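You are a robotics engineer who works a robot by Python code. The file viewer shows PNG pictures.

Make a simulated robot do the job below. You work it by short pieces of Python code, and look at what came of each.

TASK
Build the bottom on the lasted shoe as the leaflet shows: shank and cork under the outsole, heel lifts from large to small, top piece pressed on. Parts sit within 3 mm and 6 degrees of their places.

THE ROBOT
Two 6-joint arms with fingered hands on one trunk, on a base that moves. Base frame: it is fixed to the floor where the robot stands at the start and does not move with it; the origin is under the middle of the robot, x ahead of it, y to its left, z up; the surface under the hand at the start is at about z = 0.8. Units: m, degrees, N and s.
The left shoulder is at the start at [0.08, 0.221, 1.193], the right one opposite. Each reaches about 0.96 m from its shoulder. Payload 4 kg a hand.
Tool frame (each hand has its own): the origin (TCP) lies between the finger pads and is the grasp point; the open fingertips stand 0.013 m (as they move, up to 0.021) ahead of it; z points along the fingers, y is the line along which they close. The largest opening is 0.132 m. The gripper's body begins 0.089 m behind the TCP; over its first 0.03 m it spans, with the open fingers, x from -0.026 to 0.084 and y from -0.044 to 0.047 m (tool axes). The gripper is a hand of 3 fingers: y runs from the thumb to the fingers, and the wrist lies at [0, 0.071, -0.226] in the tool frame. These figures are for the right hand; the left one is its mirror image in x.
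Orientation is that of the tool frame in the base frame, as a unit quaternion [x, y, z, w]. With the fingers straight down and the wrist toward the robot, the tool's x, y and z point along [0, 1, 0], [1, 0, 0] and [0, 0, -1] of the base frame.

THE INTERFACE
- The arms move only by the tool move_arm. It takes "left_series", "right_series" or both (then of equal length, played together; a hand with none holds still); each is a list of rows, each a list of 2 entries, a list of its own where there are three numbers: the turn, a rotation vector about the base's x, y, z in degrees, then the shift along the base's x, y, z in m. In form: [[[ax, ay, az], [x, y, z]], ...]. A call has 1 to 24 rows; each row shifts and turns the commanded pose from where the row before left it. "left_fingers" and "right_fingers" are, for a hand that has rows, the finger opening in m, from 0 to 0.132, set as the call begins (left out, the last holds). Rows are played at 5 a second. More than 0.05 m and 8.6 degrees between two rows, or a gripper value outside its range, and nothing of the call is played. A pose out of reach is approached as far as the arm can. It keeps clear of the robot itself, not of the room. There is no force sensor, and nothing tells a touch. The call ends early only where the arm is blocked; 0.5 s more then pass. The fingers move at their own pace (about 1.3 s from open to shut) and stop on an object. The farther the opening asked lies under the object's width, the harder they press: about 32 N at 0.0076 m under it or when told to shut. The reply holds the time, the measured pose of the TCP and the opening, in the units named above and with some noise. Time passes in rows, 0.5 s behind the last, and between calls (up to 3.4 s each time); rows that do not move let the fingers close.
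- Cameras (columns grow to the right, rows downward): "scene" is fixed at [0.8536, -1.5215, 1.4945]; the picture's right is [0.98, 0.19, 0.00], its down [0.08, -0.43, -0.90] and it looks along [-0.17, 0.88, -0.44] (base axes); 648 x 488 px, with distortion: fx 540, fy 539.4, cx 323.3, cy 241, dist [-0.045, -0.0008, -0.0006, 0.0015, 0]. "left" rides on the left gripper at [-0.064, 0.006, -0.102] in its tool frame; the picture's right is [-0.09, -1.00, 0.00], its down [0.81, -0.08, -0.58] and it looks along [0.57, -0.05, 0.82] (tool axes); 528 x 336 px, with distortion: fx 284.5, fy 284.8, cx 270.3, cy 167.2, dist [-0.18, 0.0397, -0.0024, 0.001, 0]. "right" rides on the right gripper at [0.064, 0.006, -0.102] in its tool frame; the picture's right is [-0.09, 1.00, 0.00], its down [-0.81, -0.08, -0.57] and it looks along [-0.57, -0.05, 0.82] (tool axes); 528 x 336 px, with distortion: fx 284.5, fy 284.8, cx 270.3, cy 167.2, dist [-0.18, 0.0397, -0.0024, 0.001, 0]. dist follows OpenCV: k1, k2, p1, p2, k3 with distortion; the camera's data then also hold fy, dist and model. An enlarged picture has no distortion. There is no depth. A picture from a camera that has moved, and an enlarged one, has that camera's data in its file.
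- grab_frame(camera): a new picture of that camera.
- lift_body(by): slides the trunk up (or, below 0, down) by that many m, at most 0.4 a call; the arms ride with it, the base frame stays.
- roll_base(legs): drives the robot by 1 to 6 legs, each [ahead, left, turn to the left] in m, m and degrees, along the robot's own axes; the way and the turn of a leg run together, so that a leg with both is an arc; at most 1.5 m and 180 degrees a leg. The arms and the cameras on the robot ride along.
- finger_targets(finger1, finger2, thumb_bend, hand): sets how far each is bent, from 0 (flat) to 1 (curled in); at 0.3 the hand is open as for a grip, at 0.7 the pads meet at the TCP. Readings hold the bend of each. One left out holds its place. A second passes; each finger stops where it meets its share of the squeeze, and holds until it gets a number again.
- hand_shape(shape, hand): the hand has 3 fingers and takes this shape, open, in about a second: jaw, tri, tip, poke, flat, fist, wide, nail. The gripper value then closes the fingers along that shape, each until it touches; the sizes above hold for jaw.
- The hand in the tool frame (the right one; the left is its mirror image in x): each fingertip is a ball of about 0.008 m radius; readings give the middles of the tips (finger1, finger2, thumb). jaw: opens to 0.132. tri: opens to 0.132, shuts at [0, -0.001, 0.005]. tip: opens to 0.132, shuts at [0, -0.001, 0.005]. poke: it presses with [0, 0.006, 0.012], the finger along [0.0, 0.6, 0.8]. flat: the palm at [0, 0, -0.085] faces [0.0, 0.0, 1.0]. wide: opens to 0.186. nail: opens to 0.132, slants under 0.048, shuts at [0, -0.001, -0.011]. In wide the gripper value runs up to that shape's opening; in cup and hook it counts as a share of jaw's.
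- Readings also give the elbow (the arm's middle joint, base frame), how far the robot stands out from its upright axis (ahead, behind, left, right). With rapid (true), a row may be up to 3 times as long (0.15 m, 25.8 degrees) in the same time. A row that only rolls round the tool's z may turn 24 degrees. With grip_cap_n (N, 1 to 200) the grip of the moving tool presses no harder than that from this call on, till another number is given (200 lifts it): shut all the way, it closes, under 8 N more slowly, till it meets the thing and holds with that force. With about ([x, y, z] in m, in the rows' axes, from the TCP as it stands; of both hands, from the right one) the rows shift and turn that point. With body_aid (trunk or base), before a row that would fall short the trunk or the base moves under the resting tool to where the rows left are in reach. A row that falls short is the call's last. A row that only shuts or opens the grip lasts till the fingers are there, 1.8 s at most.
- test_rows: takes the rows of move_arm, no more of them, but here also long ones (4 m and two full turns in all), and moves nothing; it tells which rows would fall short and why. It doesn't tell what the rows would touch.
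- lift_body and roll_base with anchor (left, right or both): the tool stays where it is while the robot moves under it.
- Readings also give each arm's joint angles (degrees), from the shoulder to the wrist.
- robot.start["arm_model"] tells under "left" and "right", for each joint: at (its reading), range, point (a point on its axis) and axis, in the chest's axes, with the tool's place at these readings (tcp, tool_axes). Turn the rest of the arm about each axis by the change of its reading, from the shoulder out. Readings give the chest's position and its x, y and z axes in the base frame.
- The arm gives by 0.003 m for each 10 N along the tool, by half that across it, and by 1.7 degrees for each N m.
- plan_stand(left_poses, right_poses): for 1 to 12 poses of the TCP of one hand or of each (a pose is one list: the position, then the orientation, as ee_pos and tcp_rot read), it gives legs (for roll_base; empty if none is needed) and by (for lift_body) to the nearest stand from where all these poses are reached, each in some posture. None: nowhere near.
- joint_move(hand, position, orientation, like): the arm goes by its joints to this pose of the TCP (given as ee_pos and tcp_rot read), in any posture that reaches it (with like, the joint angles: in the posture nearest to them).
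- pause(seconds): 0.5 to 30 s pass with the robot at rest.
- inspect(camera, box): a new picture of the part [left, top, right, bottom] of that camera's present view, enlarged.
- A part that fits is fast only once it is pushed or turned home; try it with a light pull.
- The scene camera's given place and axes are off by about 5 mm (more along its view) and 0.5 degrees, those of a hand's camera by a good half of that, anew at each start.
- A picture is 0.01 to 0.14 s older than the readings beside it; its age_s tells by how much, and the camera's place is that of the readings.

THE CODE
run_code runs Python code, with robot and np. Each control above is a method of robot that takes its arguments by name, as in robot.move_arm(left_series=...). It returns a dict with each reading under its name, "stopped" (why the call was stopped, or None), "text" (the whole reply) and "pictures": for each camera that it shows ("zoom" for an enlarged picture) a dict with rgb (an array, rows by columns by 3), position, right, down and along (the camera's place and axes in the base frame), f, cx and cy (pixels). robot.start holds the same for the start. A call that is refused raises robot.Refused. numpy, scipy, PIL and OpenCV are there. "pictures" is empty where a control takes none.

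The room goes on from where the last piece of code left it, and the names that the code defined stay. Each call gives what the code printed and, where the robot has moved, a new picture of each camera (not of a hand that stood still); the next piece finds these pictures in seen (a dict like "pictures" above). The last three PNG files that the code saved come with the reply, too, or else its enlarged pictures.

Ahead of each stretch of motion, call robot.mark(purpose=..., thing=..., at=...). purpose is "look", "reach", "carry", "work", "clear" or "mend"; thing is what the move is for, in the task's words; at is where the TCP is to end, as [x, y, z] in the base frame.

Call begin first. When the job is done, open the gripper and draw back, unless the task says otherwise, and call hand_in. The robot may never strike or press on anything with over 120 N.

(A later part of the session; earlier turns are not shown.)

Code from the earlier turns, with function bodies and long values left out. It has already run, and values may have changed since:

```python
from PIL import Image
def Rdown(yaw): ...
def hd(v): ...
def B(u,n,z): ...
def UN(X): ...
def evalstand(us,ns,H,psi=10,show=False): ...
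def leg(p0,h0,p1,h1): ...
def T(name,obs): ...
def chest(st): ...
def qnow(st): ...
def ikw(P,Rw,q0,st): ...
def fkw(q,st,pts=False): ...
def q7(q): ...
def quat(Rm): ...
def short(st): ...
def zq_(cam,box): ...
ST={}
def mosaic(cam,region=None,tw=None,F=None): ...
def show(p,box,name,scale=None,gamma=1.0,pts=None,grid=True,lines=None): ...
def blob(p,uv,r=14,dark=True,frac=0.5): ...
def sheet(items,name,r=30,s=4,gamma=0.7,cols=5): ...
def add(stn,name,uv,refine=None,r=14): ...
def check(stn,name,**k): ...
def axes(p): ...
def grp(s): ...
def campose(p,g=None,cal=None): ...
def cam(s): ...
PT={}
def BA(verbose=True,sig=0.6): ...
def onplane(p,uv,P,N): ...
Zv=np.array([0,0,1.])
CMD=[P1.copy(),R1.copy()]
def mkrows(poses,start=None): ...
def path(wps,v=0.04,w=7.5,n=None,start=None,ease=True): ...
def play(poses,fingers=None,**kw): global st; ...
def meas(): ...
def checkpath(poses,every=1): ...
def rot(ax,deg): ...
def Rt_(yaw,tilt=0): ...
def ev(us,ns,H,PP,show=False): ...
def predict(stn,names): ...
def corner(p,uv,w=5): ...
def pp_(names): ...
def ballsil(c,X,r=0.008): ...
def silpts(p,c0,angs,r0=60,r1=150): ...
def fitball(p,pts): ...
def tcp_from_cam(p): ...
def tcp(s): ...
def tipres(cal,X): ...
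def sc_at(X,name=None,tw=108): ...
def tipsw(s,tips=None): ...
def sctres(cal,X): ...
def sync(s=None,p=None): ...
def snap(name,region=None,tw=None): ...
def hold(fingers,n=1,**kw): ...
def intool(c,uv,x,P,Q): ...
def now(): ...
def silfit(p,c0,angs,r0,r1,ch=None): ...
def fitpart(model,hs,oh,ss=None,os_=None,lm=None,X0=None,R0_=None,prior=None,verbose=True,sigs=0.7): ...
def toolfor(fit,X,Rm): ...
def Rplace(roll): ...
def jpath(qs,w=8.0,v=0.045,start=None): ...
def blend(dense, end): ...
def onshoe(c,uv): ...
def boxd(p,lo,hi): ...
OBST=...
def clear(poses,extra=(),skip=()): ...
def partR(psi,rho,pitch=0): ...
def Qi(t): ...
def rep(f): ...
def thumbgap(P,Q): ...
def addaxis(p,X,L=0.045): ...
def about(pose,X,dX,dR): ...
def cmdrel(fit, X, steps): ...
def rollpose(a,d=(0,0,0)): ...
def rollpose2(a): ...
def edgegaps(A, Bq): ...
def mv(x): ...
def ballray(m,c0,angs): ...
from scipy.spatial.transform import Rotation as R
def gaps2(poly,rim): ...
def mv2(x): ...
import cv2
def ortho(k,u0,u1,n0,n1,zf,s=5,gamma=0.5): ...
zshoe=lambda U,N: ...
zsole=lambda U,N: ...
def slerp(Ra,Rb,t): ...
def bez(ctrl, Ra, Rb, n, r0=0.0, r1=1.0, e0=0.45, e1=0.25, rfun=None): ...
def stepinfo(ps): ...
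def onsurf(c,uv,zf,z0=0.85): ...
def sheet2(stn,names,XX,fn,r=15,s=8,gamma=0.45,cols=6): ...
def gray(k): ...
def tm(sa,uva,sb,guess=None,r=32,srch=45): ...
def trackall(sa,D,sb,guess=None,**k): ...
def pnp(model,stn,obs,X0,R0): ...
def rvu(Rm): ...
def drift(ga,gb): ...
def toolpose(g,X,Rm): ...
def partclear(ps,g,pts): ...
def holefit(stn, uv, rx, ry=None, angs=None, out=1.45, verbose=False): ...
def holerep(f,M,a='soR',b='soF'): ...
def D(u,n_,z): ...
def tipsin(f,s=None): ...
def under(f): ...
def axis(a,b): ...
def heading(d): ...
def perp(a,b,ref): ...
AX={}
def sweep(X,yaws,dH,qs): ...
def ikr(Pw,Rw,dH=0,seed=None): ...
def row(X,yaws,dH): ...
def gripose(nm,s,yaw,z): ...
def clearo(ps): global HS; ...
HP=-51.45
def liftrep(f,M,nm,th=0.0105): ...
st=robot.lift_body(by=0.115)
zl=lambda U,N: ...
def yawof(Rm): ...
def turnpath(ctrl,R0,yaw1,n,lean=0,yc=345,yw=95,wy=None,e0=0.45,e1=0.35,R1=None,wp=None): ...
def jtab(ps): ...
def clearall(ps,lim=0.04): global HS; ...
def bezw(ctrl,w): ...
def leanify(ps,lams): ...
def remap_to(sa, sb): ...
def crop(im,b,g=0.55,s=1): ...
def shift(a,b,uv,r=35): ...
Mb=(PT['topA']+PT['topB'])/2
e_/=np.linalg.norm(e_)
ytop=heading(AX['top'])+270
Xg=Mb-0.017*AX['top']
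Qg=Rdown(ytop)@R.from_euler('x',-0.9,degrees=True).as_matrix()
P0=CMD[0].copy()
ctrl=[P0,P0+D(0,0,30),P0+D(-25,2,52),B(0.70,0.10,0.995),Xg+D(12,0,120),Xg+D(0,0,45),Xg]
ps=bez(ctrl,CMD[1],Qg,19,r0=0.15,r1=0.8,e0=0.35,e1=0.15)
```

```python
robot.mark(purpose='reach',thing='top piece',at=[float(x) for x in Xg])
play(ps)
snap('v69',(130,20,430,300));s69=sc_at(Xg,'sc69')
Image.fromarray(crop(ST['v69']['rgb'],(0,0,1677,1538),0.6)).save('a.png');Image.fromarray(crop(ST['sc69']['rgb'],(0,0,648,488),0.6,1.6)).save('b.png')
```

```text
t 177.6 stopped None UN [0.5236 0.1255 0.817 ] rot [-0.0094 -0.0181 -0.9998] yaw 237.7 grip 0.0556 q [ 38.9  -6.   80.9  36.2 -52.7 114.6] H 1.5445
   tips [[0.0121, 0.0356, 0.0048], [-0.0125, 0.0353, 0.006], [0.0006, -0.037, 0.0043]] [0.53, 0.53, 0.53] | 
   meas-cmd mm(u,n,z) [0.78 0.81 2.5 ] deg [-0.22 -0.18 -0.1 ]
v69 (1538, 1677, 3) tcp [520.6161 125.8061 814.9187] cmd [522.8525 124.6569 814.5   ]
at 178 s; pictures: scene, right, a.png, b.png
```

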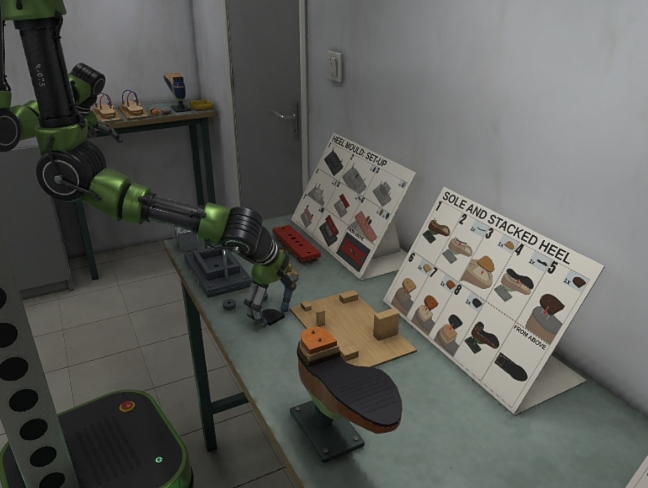

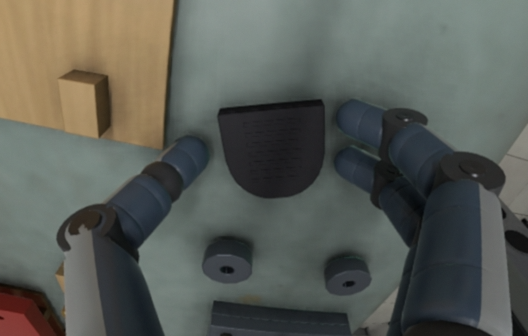

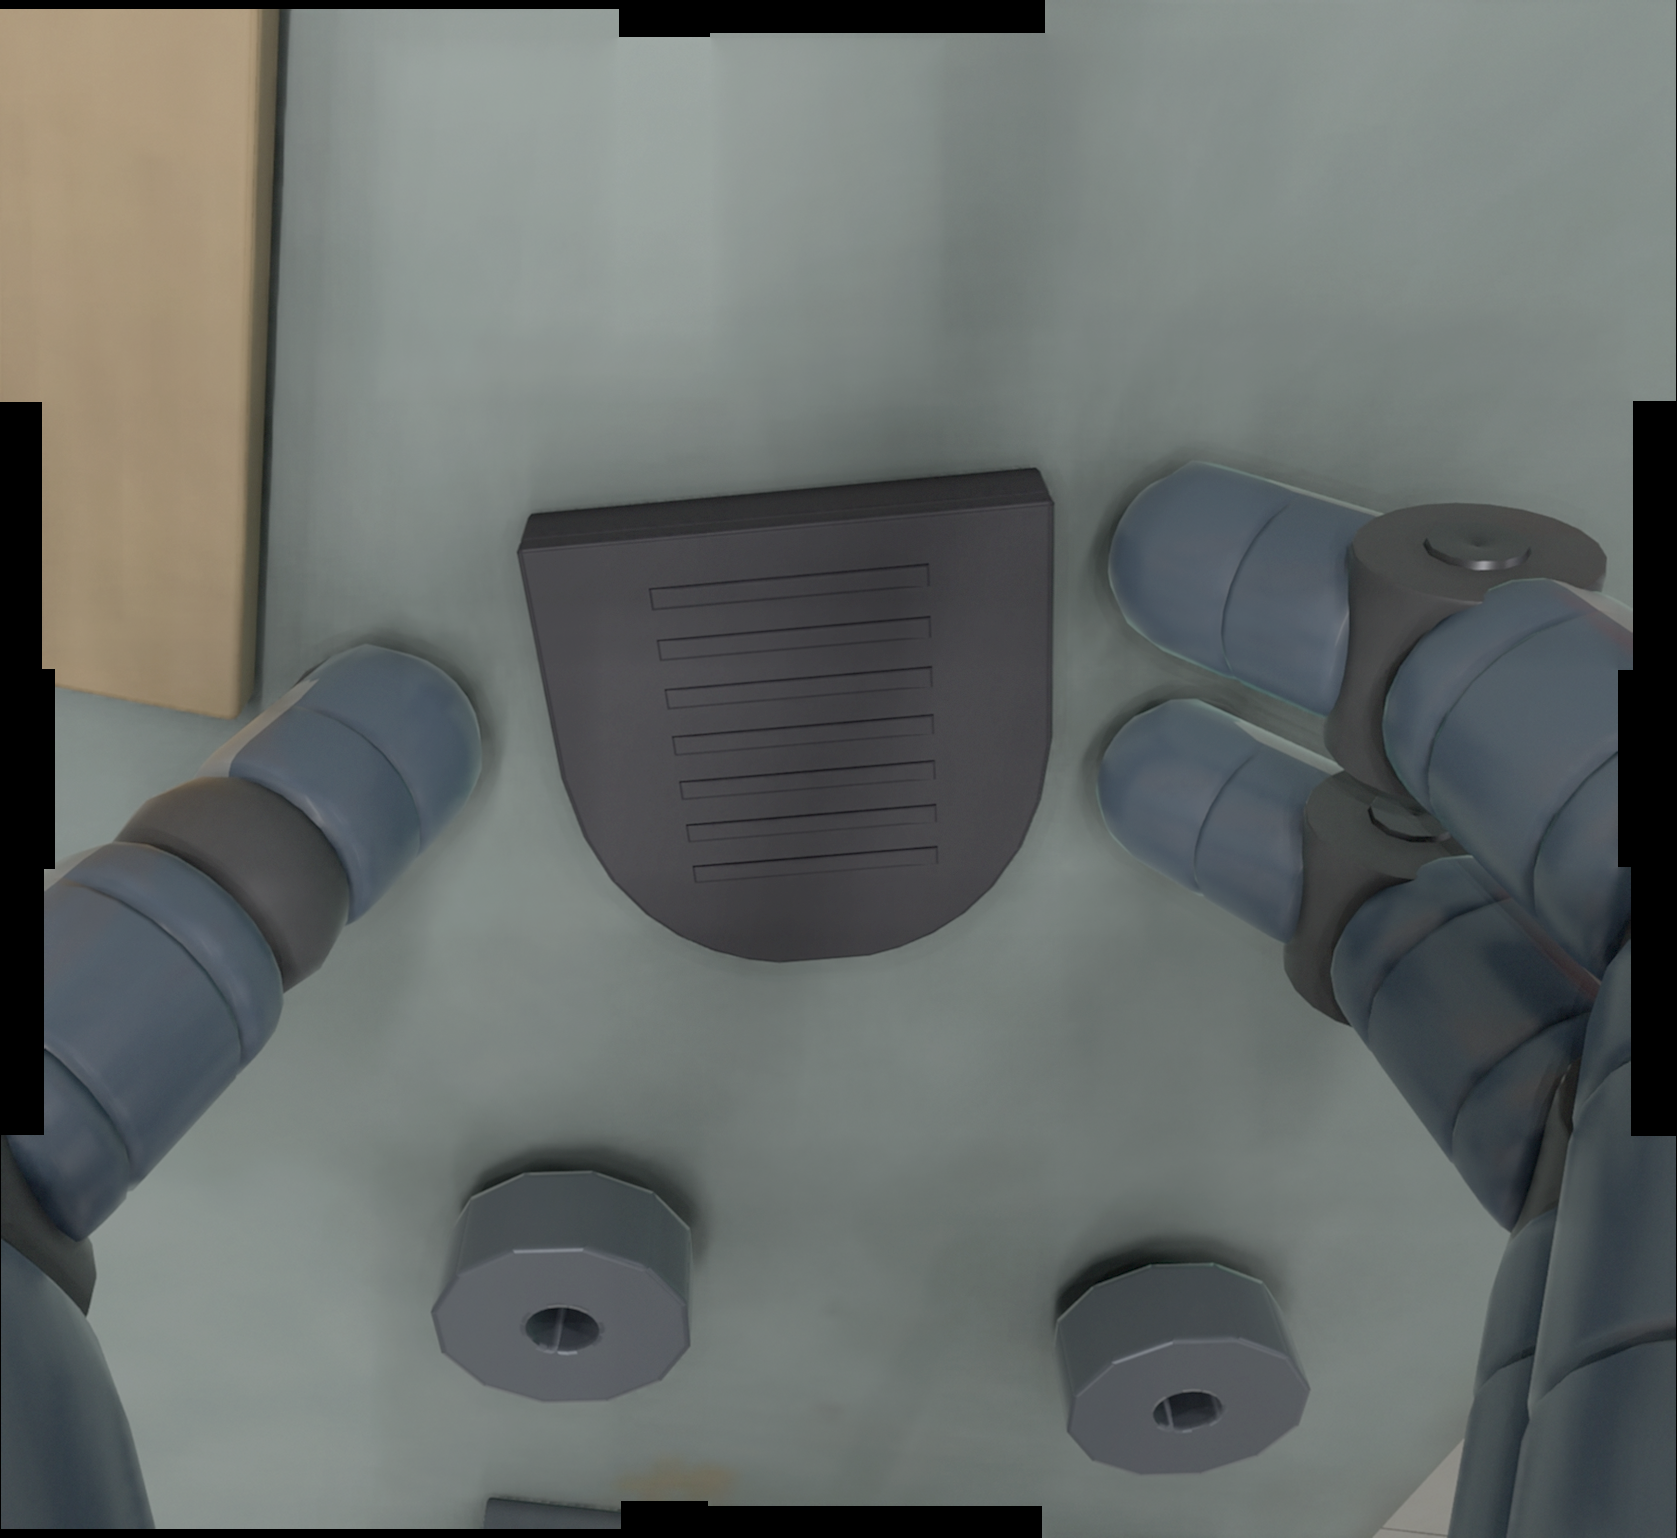

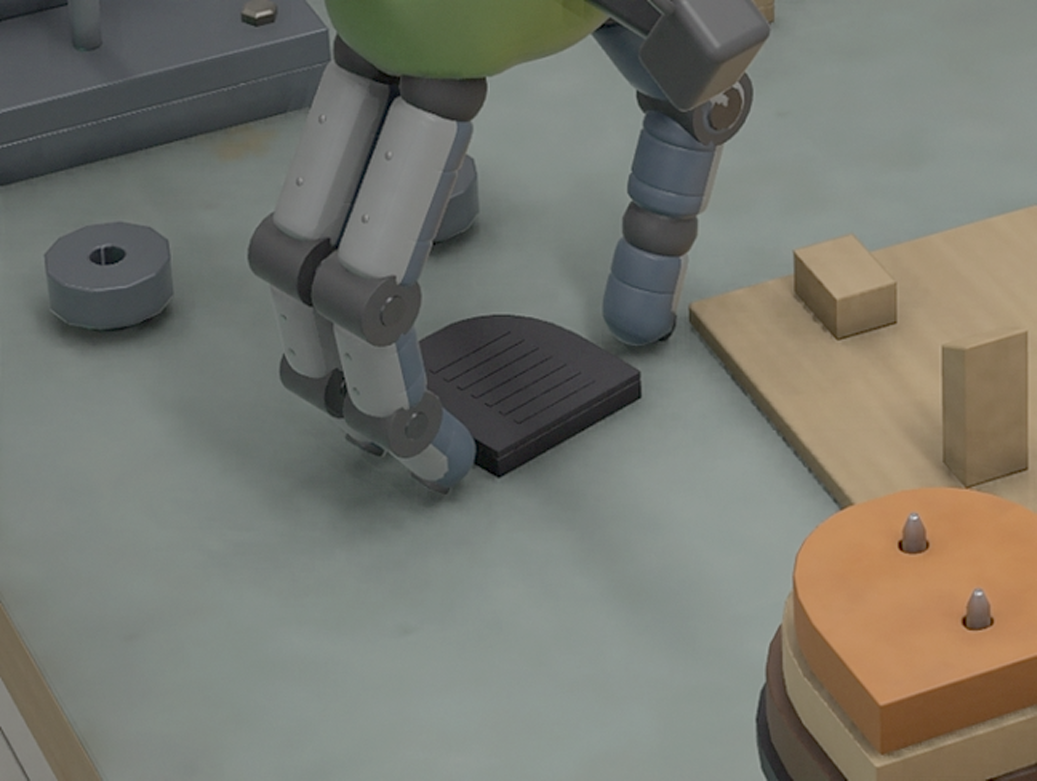

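```python
hv=dict(topA=(517.5,551),topB=(1053.5,503),topA0=(530,514),topB0=(1039,468),t1a=(650,589.5),t1b=(928.5,564.5),t7a=(695.5,882),t7b=(938,863),tbA=(779,962),tbB=(869,955),bdC=(237,719),tvA=(562,778),tvB=(1052.5,737))
sheet([(k,ST['v69'],v) for k,v in hv.items()],'a.png',r=20,s=5,gamma=0.45,cols=5)
sv={k:np.array(v)/1.6 for k,v in dict(topA=(640,371),topB=(498,451),topA0=(640,396),topB0=(499,476),bdC=(690,304),pinR=(913,516),pinF=(978,591),SorB=(880,707)).items()}
sheet([(k,ST['sc69'],v) for k,v in sv.items()],'b.png',r=12,s=9,gamma=0.45,cols=4)
```

```text
at 178 s; pictures: a.png, b.png
```

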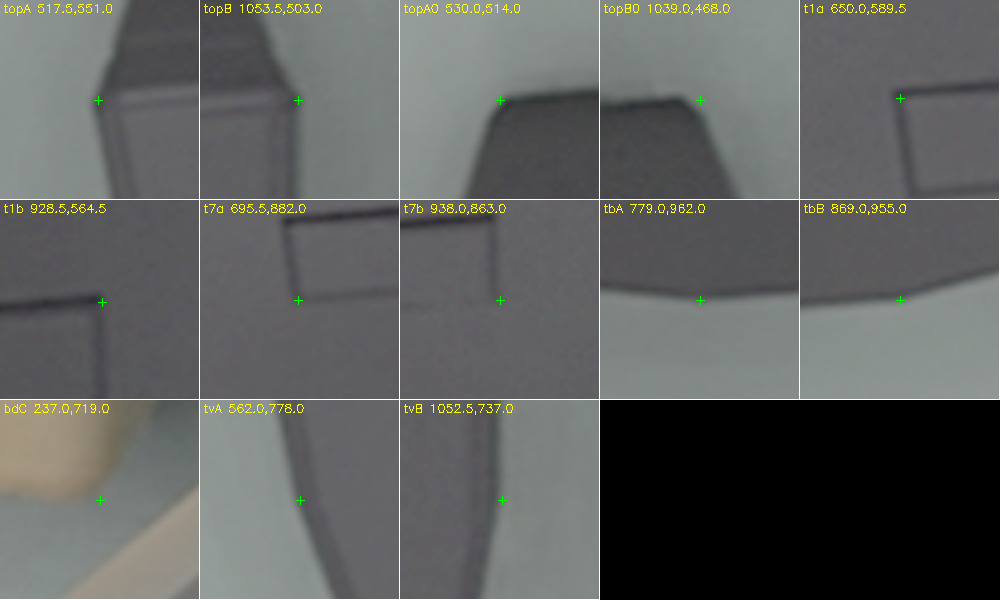

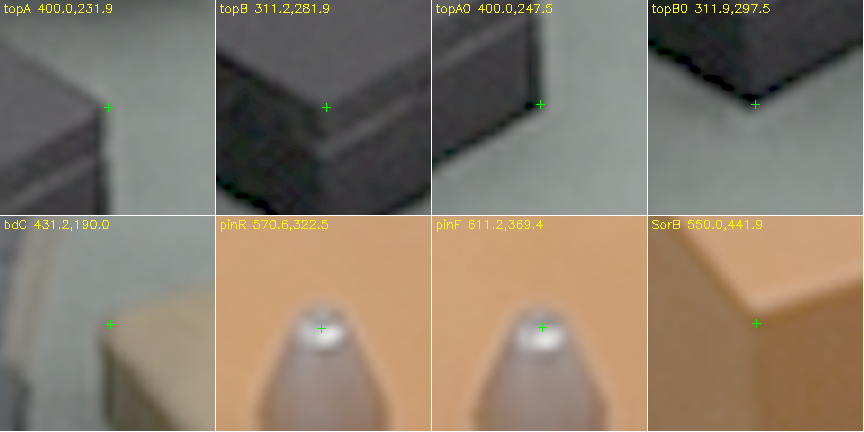

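```python
for k,v in dict(topA=(516.8,550.2),topB=(1053.3,502.2),topA0=(529.8,513.8),topB0=(1037.8,467.3),bdC=(237,719)).items(): add('v69',k,v)
for k,v in dict(topA=(399.6,231.7),topB=(310.4,282.0),topA0=(400.0,247.5),topB0=(311.8,297.6),bdC=(430.5,191.3),pinR=(570.6,322.7),pinF=(611.0,370.2),SorB=(549.8,440.8)).items(): add('sc69',k,v)
sd=BA(verbose=False)
for k in ('topA','topB','topA0','topB0','bdC'): print(k,np.round(UN(PT[k])*1000,2),np.round(sd[k]*1000,2))
Pq,Qq=tcp('v69');print('tcp',UN(Pq)*1000,yawof(Qq),rvu(Qq@Rdown(yawof(Qq)).T))
for t_ in st['right_fingertips']: print('tip',np.round(UN(Pq+Qq@np.array(t_))*1000,1))
def onz(stn,uv,z):
    c=cam(stn);d=c['along']+c['right']*(uv[0]-c['cx'])/c['f']+c['down']*(uv[1]-c['cy'])/c['f'];return c['position']+d*(z-c['position'][2])/d[2]
zt=(PT['topA'][2]+PT['topB'][2])/2
Mb=(PT['topA']+PT['topB'])/2;e_=PT['topA']-PT['topB'];e_[2]=0;e_/=np.linalg.norm(e_);a_=np.cross(e_,Zv);Ft=np.c_[a_,e_,Zv]
print('heading',heading(a_))
for k,v in dict(topA=(516.8,550.2),topB=(1053.3,502.2),t1a=(649.3,588.6),t1b=(927.6,564.3),t7a=(695.3,882),t7b=(936.8,863),tbA=(779,961.5),tbB=(869,954.7),tvA=(562,778),tvB=(1051.8,737)).items():
    print(k,np.round(Ft.T@(onz('v69',v,zt)-Mb)*1000,2))
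print('tcp in part',np.round(Ft.T@(Pq-Mb)*1000,2),[np.round(Ft.T@(Pq+Qq@np.array(t_)-Mb)*1000,1) for t_ in st['right_fingertips']])
```

```text
topA [531.39 151.36 807.65] [0.26 0.28 0.42]
topB [545.79 108.94 807.71] [0.26 0.27 0.41]
topA0 [531.72 151.25 800.83] [0.28 0.34 0.56]
topB0 [545.95 109.1  800.76] [0.29 0.29 0.48]
bdC [507.3  174.65 805.04] [0.27 0.28 0.41]
tcp [522.1141 125.5592 815.1292] 237.7174517337848 [-0.97 -0.29 -0.  ]
tip [545.1  95.7 810.9]
tip [521.7  88.  809.8]
tip [510.8 160.7 810.2]
heading -32.341294754608455
topA [-0.   22.47  0.  ]
topB [ -0.1  -22.43   0.  ]
t1a [-4.61 11.92  0.  ]
t1b [ -4.68 -11.89   0.  ]
t7a [-36.59  12.02   0.  ]
t7b [-36.68 -11.8    0.  ]
tbA [-47.77   4.76   0.  ]
tbB [-47.82  -4.53   0.  ]
tvA [-23.09  22.84   0.  ]
tvB [-23.16 -22.76   0.  ]
tcp in part [-17.08   0.95   7.45] [array([ -4.9, -34.7,   3.3]), array([-29.5, -34.5,   2.1]), array([-16.5,  37.9,   2.5])]
at 178 s; pictures: none, as the robot has not moved
```

```python
TM={k:np.array(v)/1000 for k,v in dict(topA=(0,22.45,0),topB=(0,-22.45,0),topA0=(0,22.45,-7.1),topB0=(0,-22.45,-7.1),t1a=(-4.6,11.9,0),t1b=(-4.6,-11.9,0),t7a=(-36.6,11.9,0),t7b=(-36.6,-11.9,0),tbA=(-47.8,4.65,0),tbB=(-47.8,-4.65,0),tvA=(-23.1,22.8,0),tvB=(-23.1,-22.8,0)).items()}
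Mb0,Ft0=Mb.copy(),Ft.copy()
tgt=[CMD[0]-0.00095*e_+D(0,0,-1.7),CMD[1].copy()]
play([tgt]*5,fingers=0.036,grip_cap_n=4)
snap('v70',(130,20,430,300));s70=sc_at(Xg,'sc70')
Image.fromarray(crop(ST['v70']['rgb'],(200,300,1500,1200),0.55)).save('a.png');Image.fromarray(crop(ST['sc70']['rgb'],(150,120,480,370),0.55,3)).save('b.png')
```

```text
t 178.7 stopped None UN [0.5223 0.1238 0.8149] rot [-0.0083 -0.0143 -0.9999] yaw 237.73 grip 0.0422 q [ 39.2  -6.1  80.7  36.6 -52.6 114.1] H 1.5445
   tips [[0.0116, 0.0284, 0.0046], [-0.0118, 0.0279, 0.0051], [0.0001, -0.0313, 0.0036]] [0.58, 0.58, 0.57] | 
   meas-cmd mm(u,n,z) [-0.84  0.08  2.1 ] deg [-0.03 -0.05 -0.07]
v70 (1538, 1677, 3) tcp [522.4261 124.7677 814.6909] cmd [523.1578 123.7575 812.8   ]
at 179 s; pictures: scene, right, a.png, b.png
```

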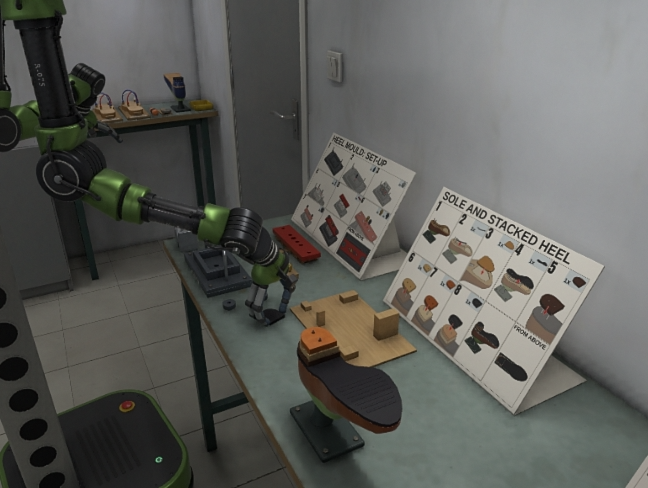

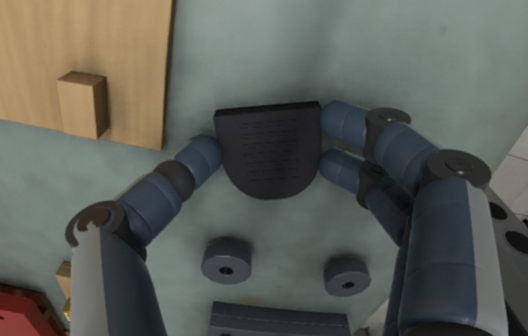

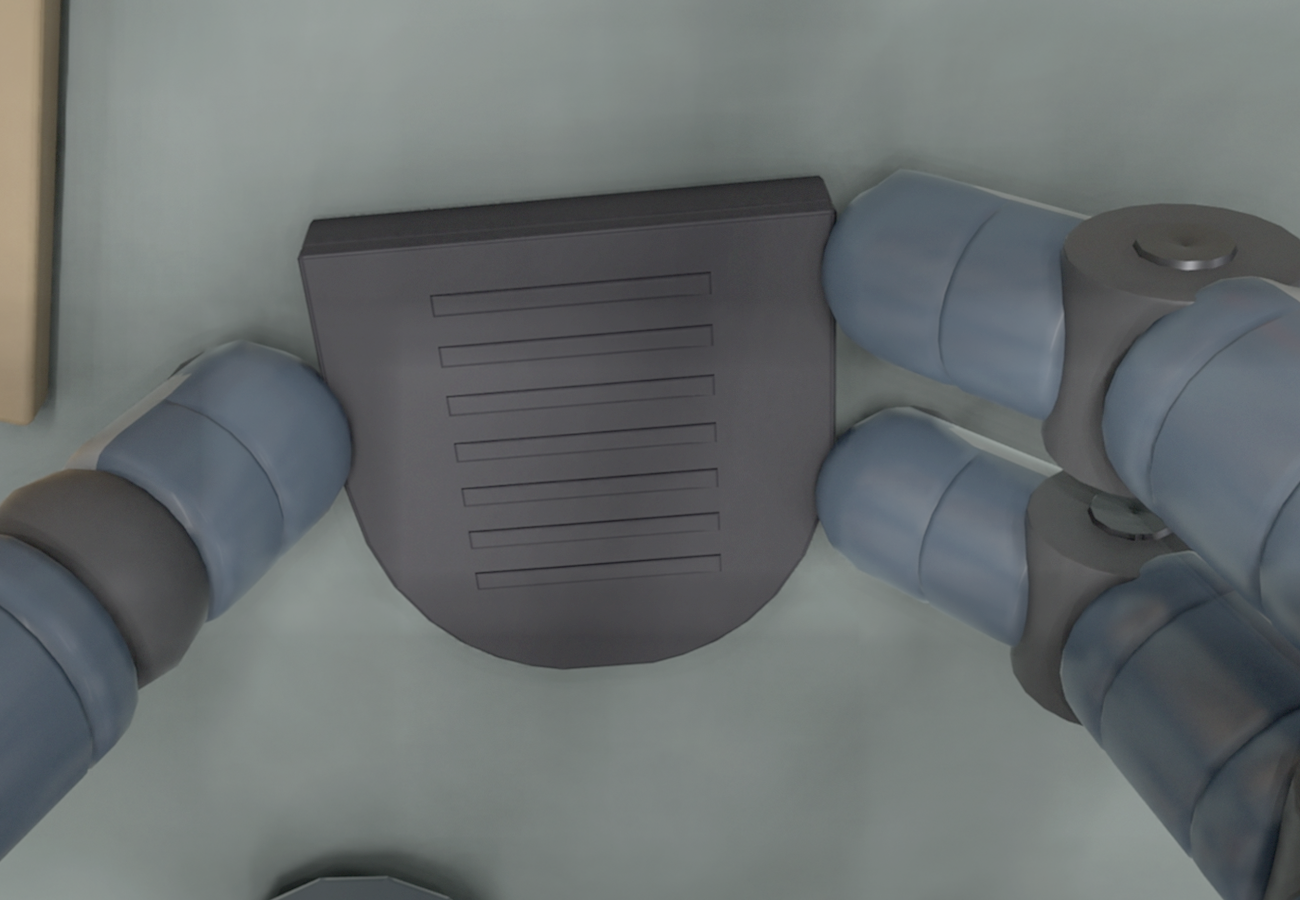

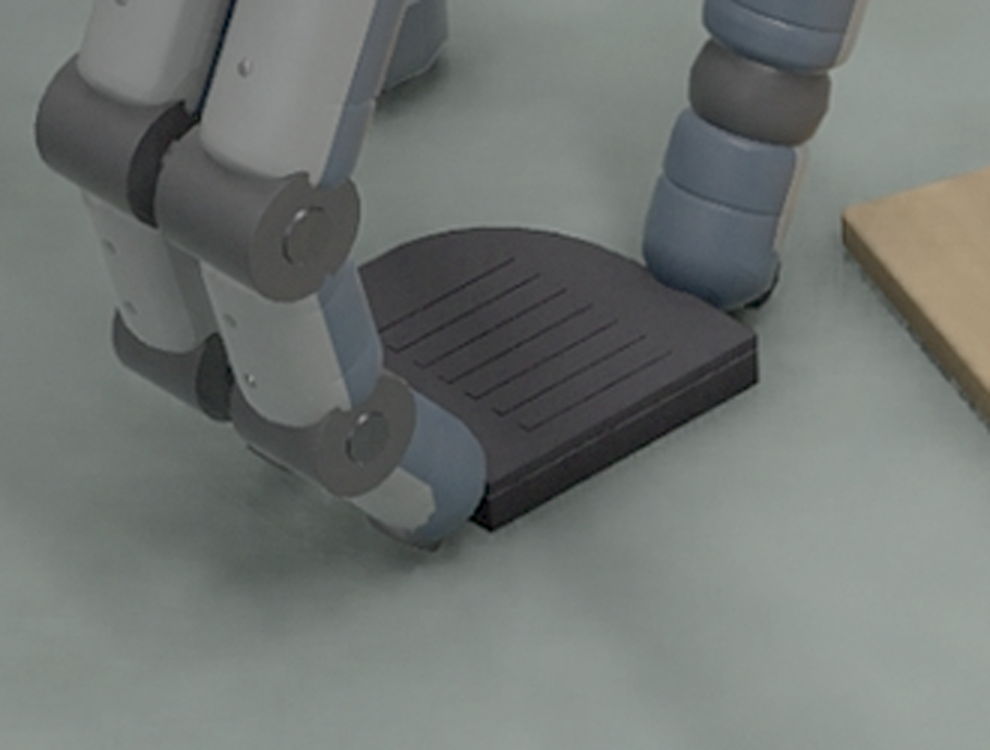

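```python
robot.mark(purpose='carry',thing='top piece',at=[float(x) for x in B(0.8465,0.0757,0.992)])
p0=[CMD[0].copy(),CMD[1].copy()]
play([[p0[0]+D(0,0,d),p0[1]] for d in (3,8,14)])
snap('v71',(130,20,430,300));s71=sc_at(Xg,'sc71')
Image.fromarray(crop(ST['v71']['rgb'],(200,300,1500,1200),0.55)).save('a.png');Image.fromarray(crop(ST['sc71']['rgb'],(150,100,480,350),0.55,3)).save('b.png')
h69=dict(topA=(516.8,550.2),topB=(1053.3,502.2),t1a=(649.3,588.6),t1b=(927.6,564.3),t7a=(695.3,882),t7b=(936.8,863),topA0=(529.8,513.8),topB0=(1037.8,467.3))
h70=trackall('v69',h69,'v70',guess={k:np.array(v)+[-18,6] for k,v in h69.items()})
h71=trackall('v70',h70,'v71',guess=h70)
```

```text
t 179.8 stopped None UN [0.5225 0.1238 0.8281] rot [-0.0088 -0.0162 -0.9998] yaw 237.84 grip 0.0417 q [ 39.1  -6.9  83.7  35.4 -54.4 115.9] H 1.5445
   tips [[0.0116, 0.0284, 0.0046], [-0.0118, 0.0279, 0.0051], [-0.0002, -0.0301, 0.0039]] [0.58, 0.58, 0.57] | 
   meas-cmd mm(u,n,z) [-0.62  0.03  1.3 ] deg [-0.12 -0.11  0.04]
v71 (1538, 1677, 3) tcp [520.9923 125.3266 827.4888] cmd [523.1578 123.7575 826.8   ]
topA [497.6 556.9] 1.0 | topB [1036.1  509.6] 0.89 | t1a [630.3 595.6] 0.87 | t1b [909.5 572.4] 0.93 | t7a [678.1 888.9] 0.94 | t7b [919.9 870.8] 0.9 | topA0 [511.1 520. ] 1.0 | topB0 [1020.7  475.1] 0.98 | 
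topA [500.4 550.3] 0.99 | topB [1035.5  505.5] 0.92 | t1a [631.8 589.1] 0.95 | t1b [909.6 566.5] 0.95 | t7a [679.2 882.1] 0.98 | t7b [920.  864.9] 0.97 | topA0 [513.6 514.4] 0.99 | topB0 [1020.9  471. ] 0.98 |
at 180 s; pictures: scene, right, a.png, b.png
```

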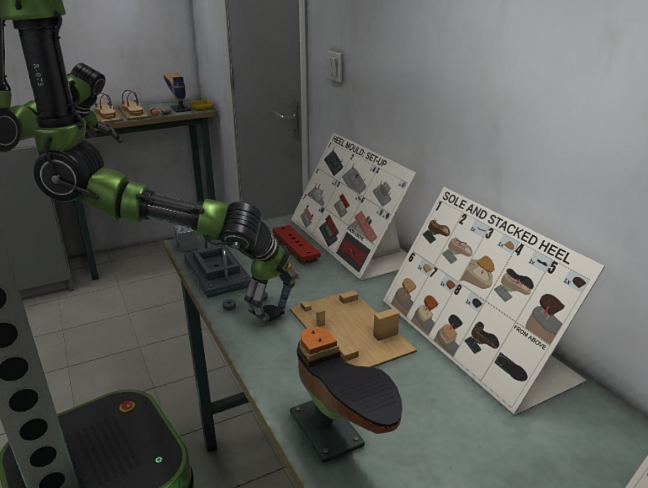

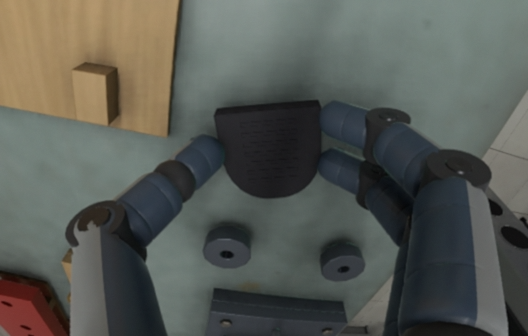

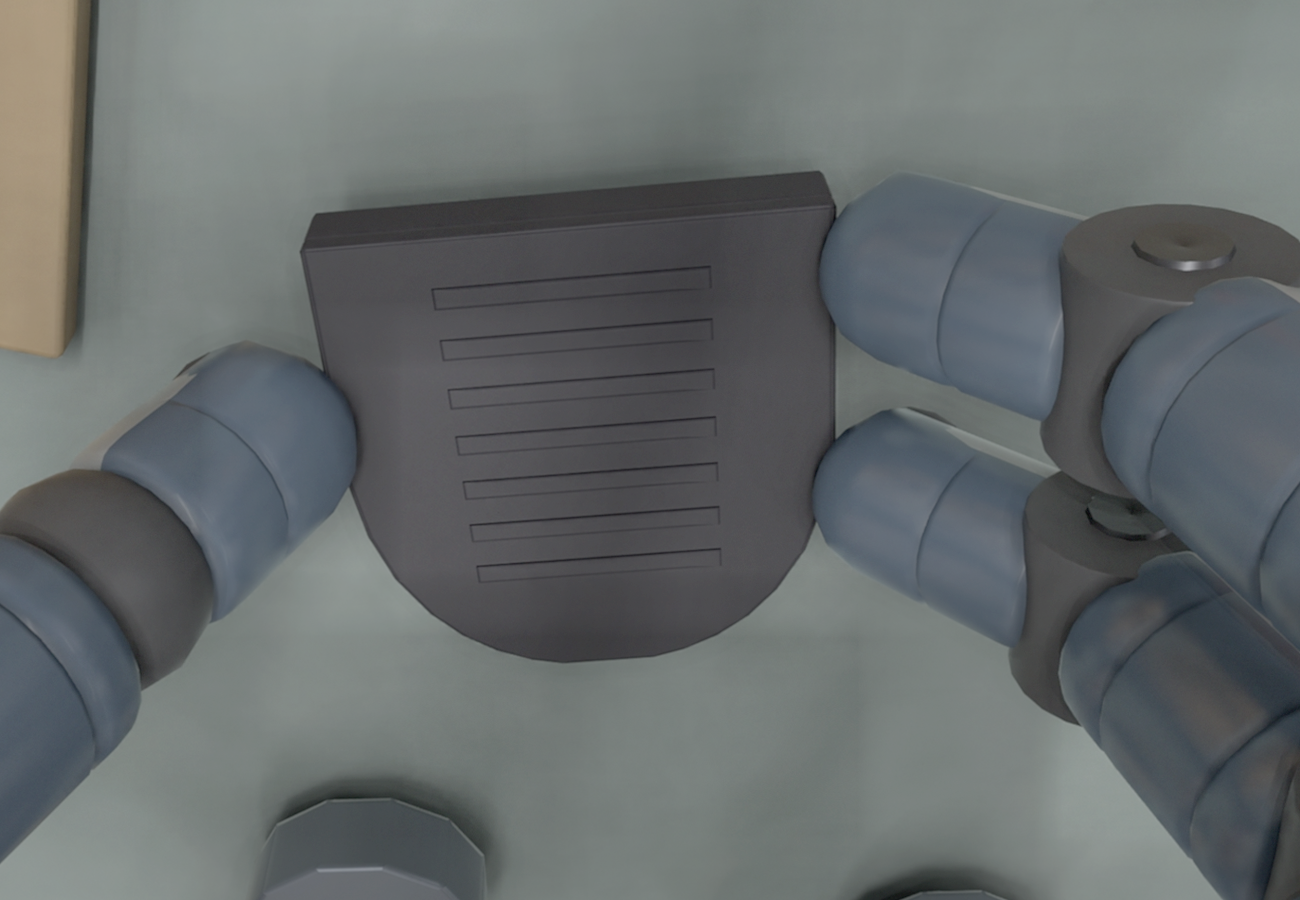

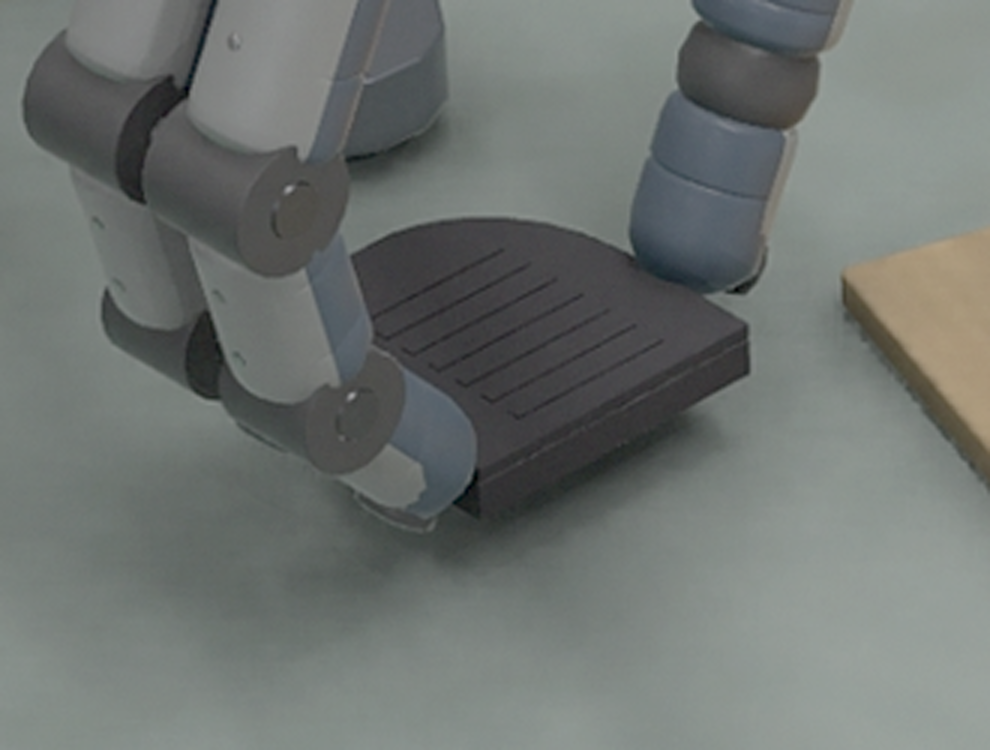

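```python
snap('v72',(190,70,370,220))
h72=trackall('v71',h71,'v72')
off=np.array([ST['v72']['cx']-ST['v71']['cx'],ST['v72']['cy']-ST['v71']['cy']])
print({k:np.round(h72[k]-off-h71[k],2).tolist() for k in h71})
st=robot.pause(seconds=1.0);short(st)
snap('v73',(130,20,430,300))
h73=trackall('v71',h71,'v73')
print({k:np.round(h73[k]-h71[k],2).tolist() for k in h71})
```

```text
v72 (767, 932, 3) tcp [520.9923 125.3266 827.4888] cmd [523.1578 123.7575 826.8   ]
topA [133.3 241. ] 0.99 | topB [668.4 196.2] 0.99 | t1a [264.6 279.9] 0.82 | t1b [542.8 257.4] 0.85 | t7a [311.9 573.2] 0.8 | t7b [552.8 556.2] 0.82 | topA0 [146.7 205.2] 1.0 | topB0 [653.7 162.1] 1.0 | 
{'topA': [-0.05, -0.26], 'topB': [-0.13, -0.28], 't1a': [-0.18, -0.12], 't1b': [0.16, -0.06], 't7a': [-0.32, 0.09], 't7b': [-0.23, 0.25], 'topA0': [0.14, -0.24], 'topB0': [-0.21, 0.05]}
t 180.8 stopped None UN [0.5225 0.1237 0.8279] rot [-0.0088 -0.0162 -0.9998] yaw 237.84 grip 0.0417 q [ 39.   -6.9  83.7  35.4 -54.4 116. ] H 1.5445
   tips [[0.0116, 0.0284, 0.0046], [-0.0118, 0.0279, 0.0051], [-0.0002, -0.0301, 0.0039]] [0.58, 0.58, 0.57] | 
v73 (1538, 1677, 3) tcp [521.0345 125.3272 827.3139] cmd [523.1578 123.7575 826.8   ]
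topA [500.4 550.2] 1.0 | topB [1035.5  505.5] 1.0 | t1a [631.8 589. ] 0.98 | t1b [909.8 566.5] 0.94 | t7a [679.3 882. ] 0.98 | t7b [920.  864.9] 0.99 | topA0 [513.6 514.3] 1.0 | topB0 [1020.9  471. ] 1.0 | 
{'topA': [-0.0, -0.02], 'topB': [0.01, -0.06], 't1a': [0.06, -0.04], 't1b': [0.21, -0.01], 't7a': [0.13, -0.03], 't7b': [-0.02, 0.0], 'topA0': [0.04, -0.05], 'topB0': [0.01, -0.01]}
at 181 s; pictures: scene, 1526_zoom.png, 1527_zoom.png, 1528_zoom.png
```

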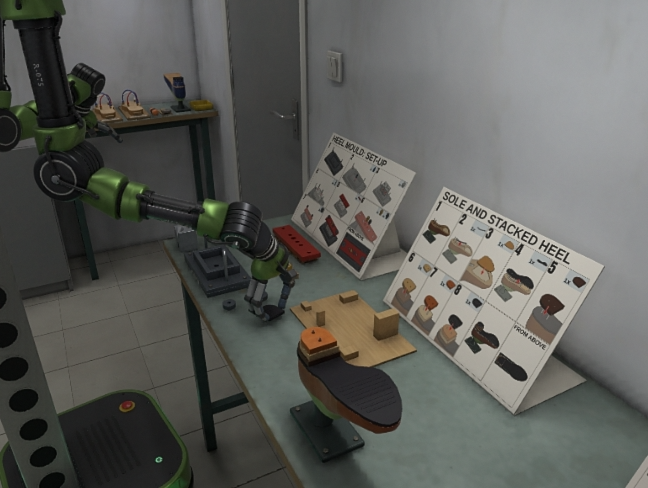

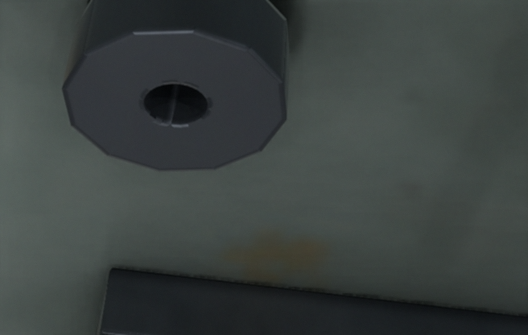

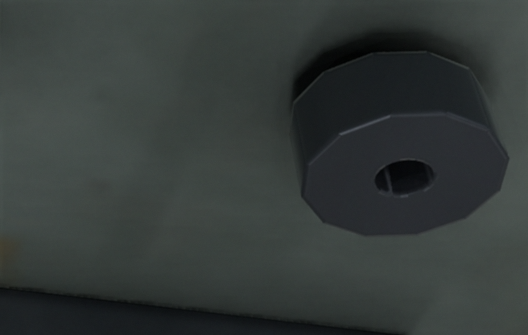

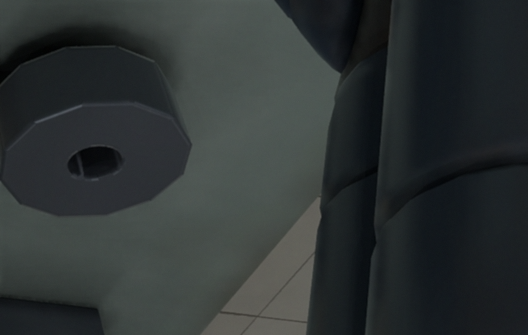

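```python
g70=pnp(TM,'v70',h70,Mb0,Ft0);g73=pnp(TM,'v73',h73,Mb0+D(0,0,13),Ft0)
for g,k in ((g70,'v70'),(g73,'v73')):
    print(k,'rms',round(g['rms'],2),'Xt',np.round(g['Xt']*1000,2),'att',rvu(g['R']@Ft0.T),'X',np.round(UN(g['X'])*1000,1))
    print([np.round(g['Rt'].T@(np.array(t_)-g['Xt'])*1000,1) for t_ in ST[k]['st']['right_fingertips']])
# target: breast 35.1 mm ahead of the rear pin
apin=PT['pinF']-PT['pinR'];apin[2]=0;apin/=np.linalg.norm(apin);Fp=np.c_[apin,np.cross(Zv,apin),Zv];print(heading(apin),HP)
Xseat=(PT['pinR']+PT['pinF'])/2+0.0231*apin;Xseat[2]=0.9752+0.0072
Xh=Xseat.copy();Xh[2]=0.9807+0.0072+0.007
hov=toolpose(g73,Xh,Fp);print(UN(hov[0])*1000,yawof(hov[1]),rvu(hov[1]@Rdown(yawof(hov[1])).T))
P0=CMD[0].copy()
ctrl=[P0,P0+D(15,-2,18),B(0.62,0.11,0.865),B(0.71,0.092,0.94),B(0.765,0.082,1.015),hov[0]+D(-22,0,22),hov[0]+D(0,0,8),hov[0]]
ps=bez(ctrl,CMD[1],hov[1],24,r0=0.03,r1=0.8,e0=0.3,e1=0.2)
print([tuple(float(x) for x in s_) for s_ in stepinfo(ps)]);jtab(ps);print(clearall(ps))
pts=np.array([TM[k]-[0,0,0.0072] for k in ('topA','topB','tbA','tbB','tvA','tvB')]+[[0,0,-0.0072]])
print(partclear(ps,g73,pts))
```

```text
v70 rms 0.94 Xt [16.84 -0.73  6.82] att [ 0.17  0.05 -0.38] X [538.2 130.8 807.9]
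[array([ -5. , -29.1,   2.8]), array([-28.4, -28.8,   2.3]), array([-17. ,  30.5,   2.6])]
v73 rms 0.77 Xt [16.94 -0.66  7.72] att [-0.42 -0.07 -0.31] X [536.9 131.3 819.6]
[array([ -5.1, -29.1,   3.4]), array([-28.5, -28.7,   2.9]), array([-17.4,  29.4,   3.5])]
-51.3063692863041 -51.45
[ 846.4477   74.9537 1002.612 ] 219.10822911622017 [-0.64 -0.06  0.  ]
[(5.6, 0.0), (13.1, 0.2), (18.7, 0.7), (18.7, 0.9), (18.7, 1.1), (18.7, 1.2), (18.7, 1.3), (18.7, 1.3), (18.7, 1.4), (18.7, 1.4), (18.7, 1.4), (18.7, 1.4), (18.7, 1.3), (18.7, 1.3), (18.7, 1.1), (18.7, 1.0), (18.7, 0.9), (18.7, 0.7), (18.7, 0.0), (18.7, 0.0), (18.6, 0.0), (13.0, 0.0), (8.3, 0.0), (3.7, 0.0)]
0 [527 123 831] 238 lean 0.9 [ 40  -7  84  36 -56 115] 
1 [538 122 838] 238 lean 0.9 [ 42  -7  86  36 -58 115] 
2 [554 119 847] 237 lean 0.9 [ 44  -6  86  36 -60 114] 
3 [571 117 854] 236 lean 0.9 [ 47  -5  87  36 -62 114] 
4 [588 114 861] 235 lean 0.9 [ 49  -4  87  36 -63 113] 
5 [605 111 868] 234 lean 0.8 [ 51  -3  87  36 -65 113] 
6 [622 109 876] 232 lean 0.8 [ 54  -2  88  36 -67 113] 
7 [638 106 886] 231 lean 0.8 [ 56  -1  88  35 -68 113] 
8 [653 103 896] 230 lean 0.8 [ 57   0  89  35 -70 114] 
9 [668 100 907] 228 lean 0.8 [ 59   1  90  35 -71 115] 
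10 [682  98 919] 227 lean 0.7 [ 60   2  90  35 -73 116] 
11 [696  95 932] 225 lean 0.7 [ 62   3  91  34 -74 117] 
12 [709  92 945] 224 lean 0.7 [ 63   4  92  34 -76 118] 
13 [721  90 959] 223 lean 0.7 [ 64   5  93  34 -78 120] 
14 [733  88 973] 222 lean 0.7 [ 65   6  94  34 -79 121] 
15 [746  86 986] 221 lean 0.7 [ 67   8  94  33 -81 122] 
16 [759  83 999] 220 lean 0.7 [ 68   9  94  33 -83 122] 
17 [ 774   81 1010] 219 lean 0.6 [ 69  11  94  33 -84 123] 
18 [ 792   79 1017] 219 lean 0.6 [ 70  14  92  34 -85 122] 
19 [ 810   77 1020] 219 lean 0.6 [ 71  16  89  34 -85 121] 
20 [ 828   76 1018] 219 lean 0.6 [ 73  18  85  35 -85 119] 
21 [ 840   75 1013] 219 lean 0.6 [ 73  20  82  35 -84 118] 
22 [ 846   75 1006] 219 lean 0.6 [ 73  21  80  35 -83 117] 
23 [ 846   75 1003] 219 lean 0.6 [ 73  21  79  35 -82 116] 
{'bench': (0.015, 0, (-0.012, 0.042, 0.005)), 'heel': (0.034, 23, (0, -0.042, 0.004)), 'waist': (0.034, 23, (0.012, 0.042, 0.005)), 'pins': (0.031, 23, (0, -0.042, 0.004)), 'board': (0.012, 0, (0, -0.042, 0.004)), 'top': (0.01, 0, (0, -0.042, 0.004)), 'tan': (0.025, 23, (0, -0.042, 0.004)), 'or': (0.017, 23, (0, -0.042, 0.004))}
{'bench': (0.015, 0), 'heel': (0.034, 23), 'waist': (0.033, 23), 'fore': (0.057, 23), 'pins': (0.01, 23), 'post': (0.058, 3), 'pegs': (0.148, 0), 'mould': (0.126, 0), 'leaf': (0.238, 1), 'leaf2': (0.273, 0), 'leaf3': (0.323, 1), 'board': (0.025, 0), 'blk': (0.099, 8), 'top': (0.008, 0), 'heel2': (0.041, 23), 'tan': (0.023, 23), 'or': (0.012, 23)}
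at 181 s; pictures: none, as the robot has not moved
```

```python
play(ps[:7])
snap('v74',(190,70,370,220))
h74=trackall('v73',h73,'v74')
off=np.array([ST['v74']['cx']-ST['v73']['cx'],ST['v74']['cy']-ST['v73']['cy']])
dd={k:np.round(h74[k]-off-h73[k],2).tolist() for k in h73};print(dd)
Image.fromarray(crop(ST['v74']['rgb'],(0,0,932,767),0.55)).save('a.png')
```

```text
t 182.7 stopped None UN [0.6227 0.1082 0.8787] rot [-0.0102 -0.0113 -0.9999] yaw 232.33 grip 0.0417 q [ 53.7  -2.3  87.6  35.8 -66.7 112.9] H 1.5445
   tips [[0.0116, 0.0284, 0.0046], [-0.0118, 0.0279, 0.0051], [-0.0002, -0.0301, 0.0039]] [0.58, 0.58, 0.57] | 
   meas-cmd mm(u,n,z) [ 0.7  -0.39  2.33] deg [-0.06  0.08 -0.09]
v74 (767, 932, 3) tcp [622.3013 108.833  876.2004] cmd [621.9645 108.6243 876.366 ]
topA [134.  240.4] 0.99 | topB [667.7 196.2] 0.94 | t1a [264.7 279.3] 0.78 | t1b [542.3 257. ] 0.78 | t7a [305.4 530.8] 0.69 | t7b [553.  555.2] 0.79 | topA0 [147.1 204.9] 0.99 | topB0 [653.9 161.9] 0.99 | 
{'topA': [0.66, -0.88], 'topB': [-0.8, -0.23], 't1a': [-0.09, -0.73], 't1b': [-0.54, -0.49], 't7a': [-6.94, -42.2], 't7b': [-0.0, -0.72], 'topA0': [0.5, -0.49], 'topB0': [-0.02, -0.11]}
at 183 s; pictures: scene, right, a.png
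```

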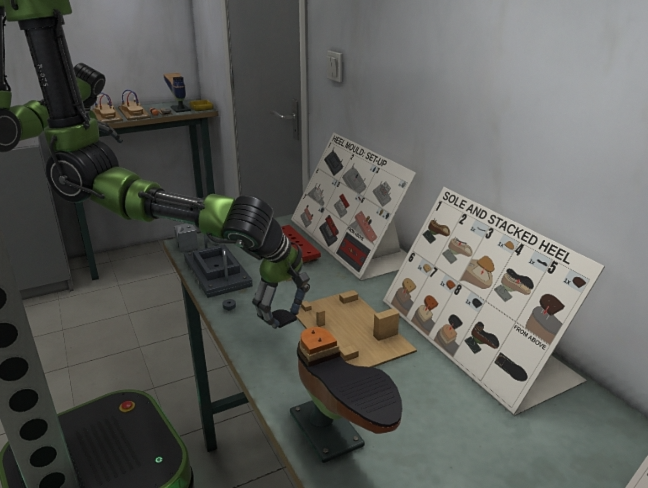

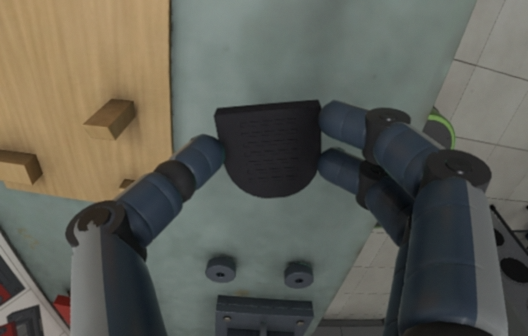

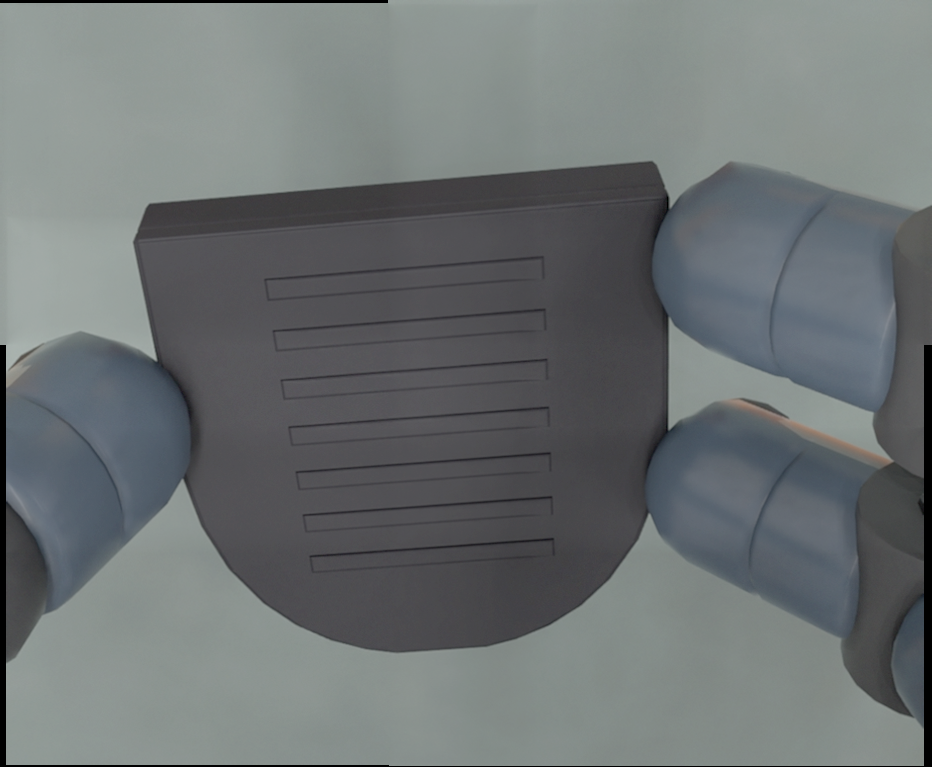

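```python
mid=[0.6*ps[6][0]+0.4*ps[7][0],slerp(ps[6][1],ps[7][1],0.4)]
play([mid]+ps[7:])
snap('v75',(130,20,430,300));s75=sc_at(B(0.845,0.076,0.975),'sc75')
Image.fromarray(crop(ST['v75']['rgb'],(0,0,1677,1538),0.6)).save('a.png');Image.fromarray(crop(ST['sc75']['rgb'],(0,0,648,488),0.55,1.8)).save('b.png')
h75=trackall('v73',h73,'v75',srch=15)
```

```text
t 187.6 stopped None UN [0.8473 0.0743 1.0037] rot [-0.0052 -0.0108 -0.9999] yaw 218.97 grip 0.0364 q [ 73.5  20.4  79.9  35.1 -82.1 116.3] H 1.5467
   tips [[0.012, 0.0246, 0.005], [-0.0132, 0.026, 0.0053], [0.0002, -0.0263, 0.0043]] [0.6, 0.59, 0.59] | 
   meas-cmd mm(u,n,z) [ 0.82 -0.63  1.09] deg [ 0.02 -0.24 -0.14]
v75 (1538, 1677, 3) tcp [ 846.8709   75.3765 1003.589 ] cmd [ 846.4477   74.9537 1002.612 ]
topA [515. 535.] 0.73 | topB [1039.  490.] 0.52 | t1a [647. 597.] -0.11 | t1b [900. 551.] 0.52 | t7a [664. 897.] 0.11 | t7b [908.7 870.1] 0.04 | topA0 [529. 514.] 0.49 | topB0 [1036.  474.] 0.46 |
at 188 s; pictures: scene, right, a.png, b.png
```

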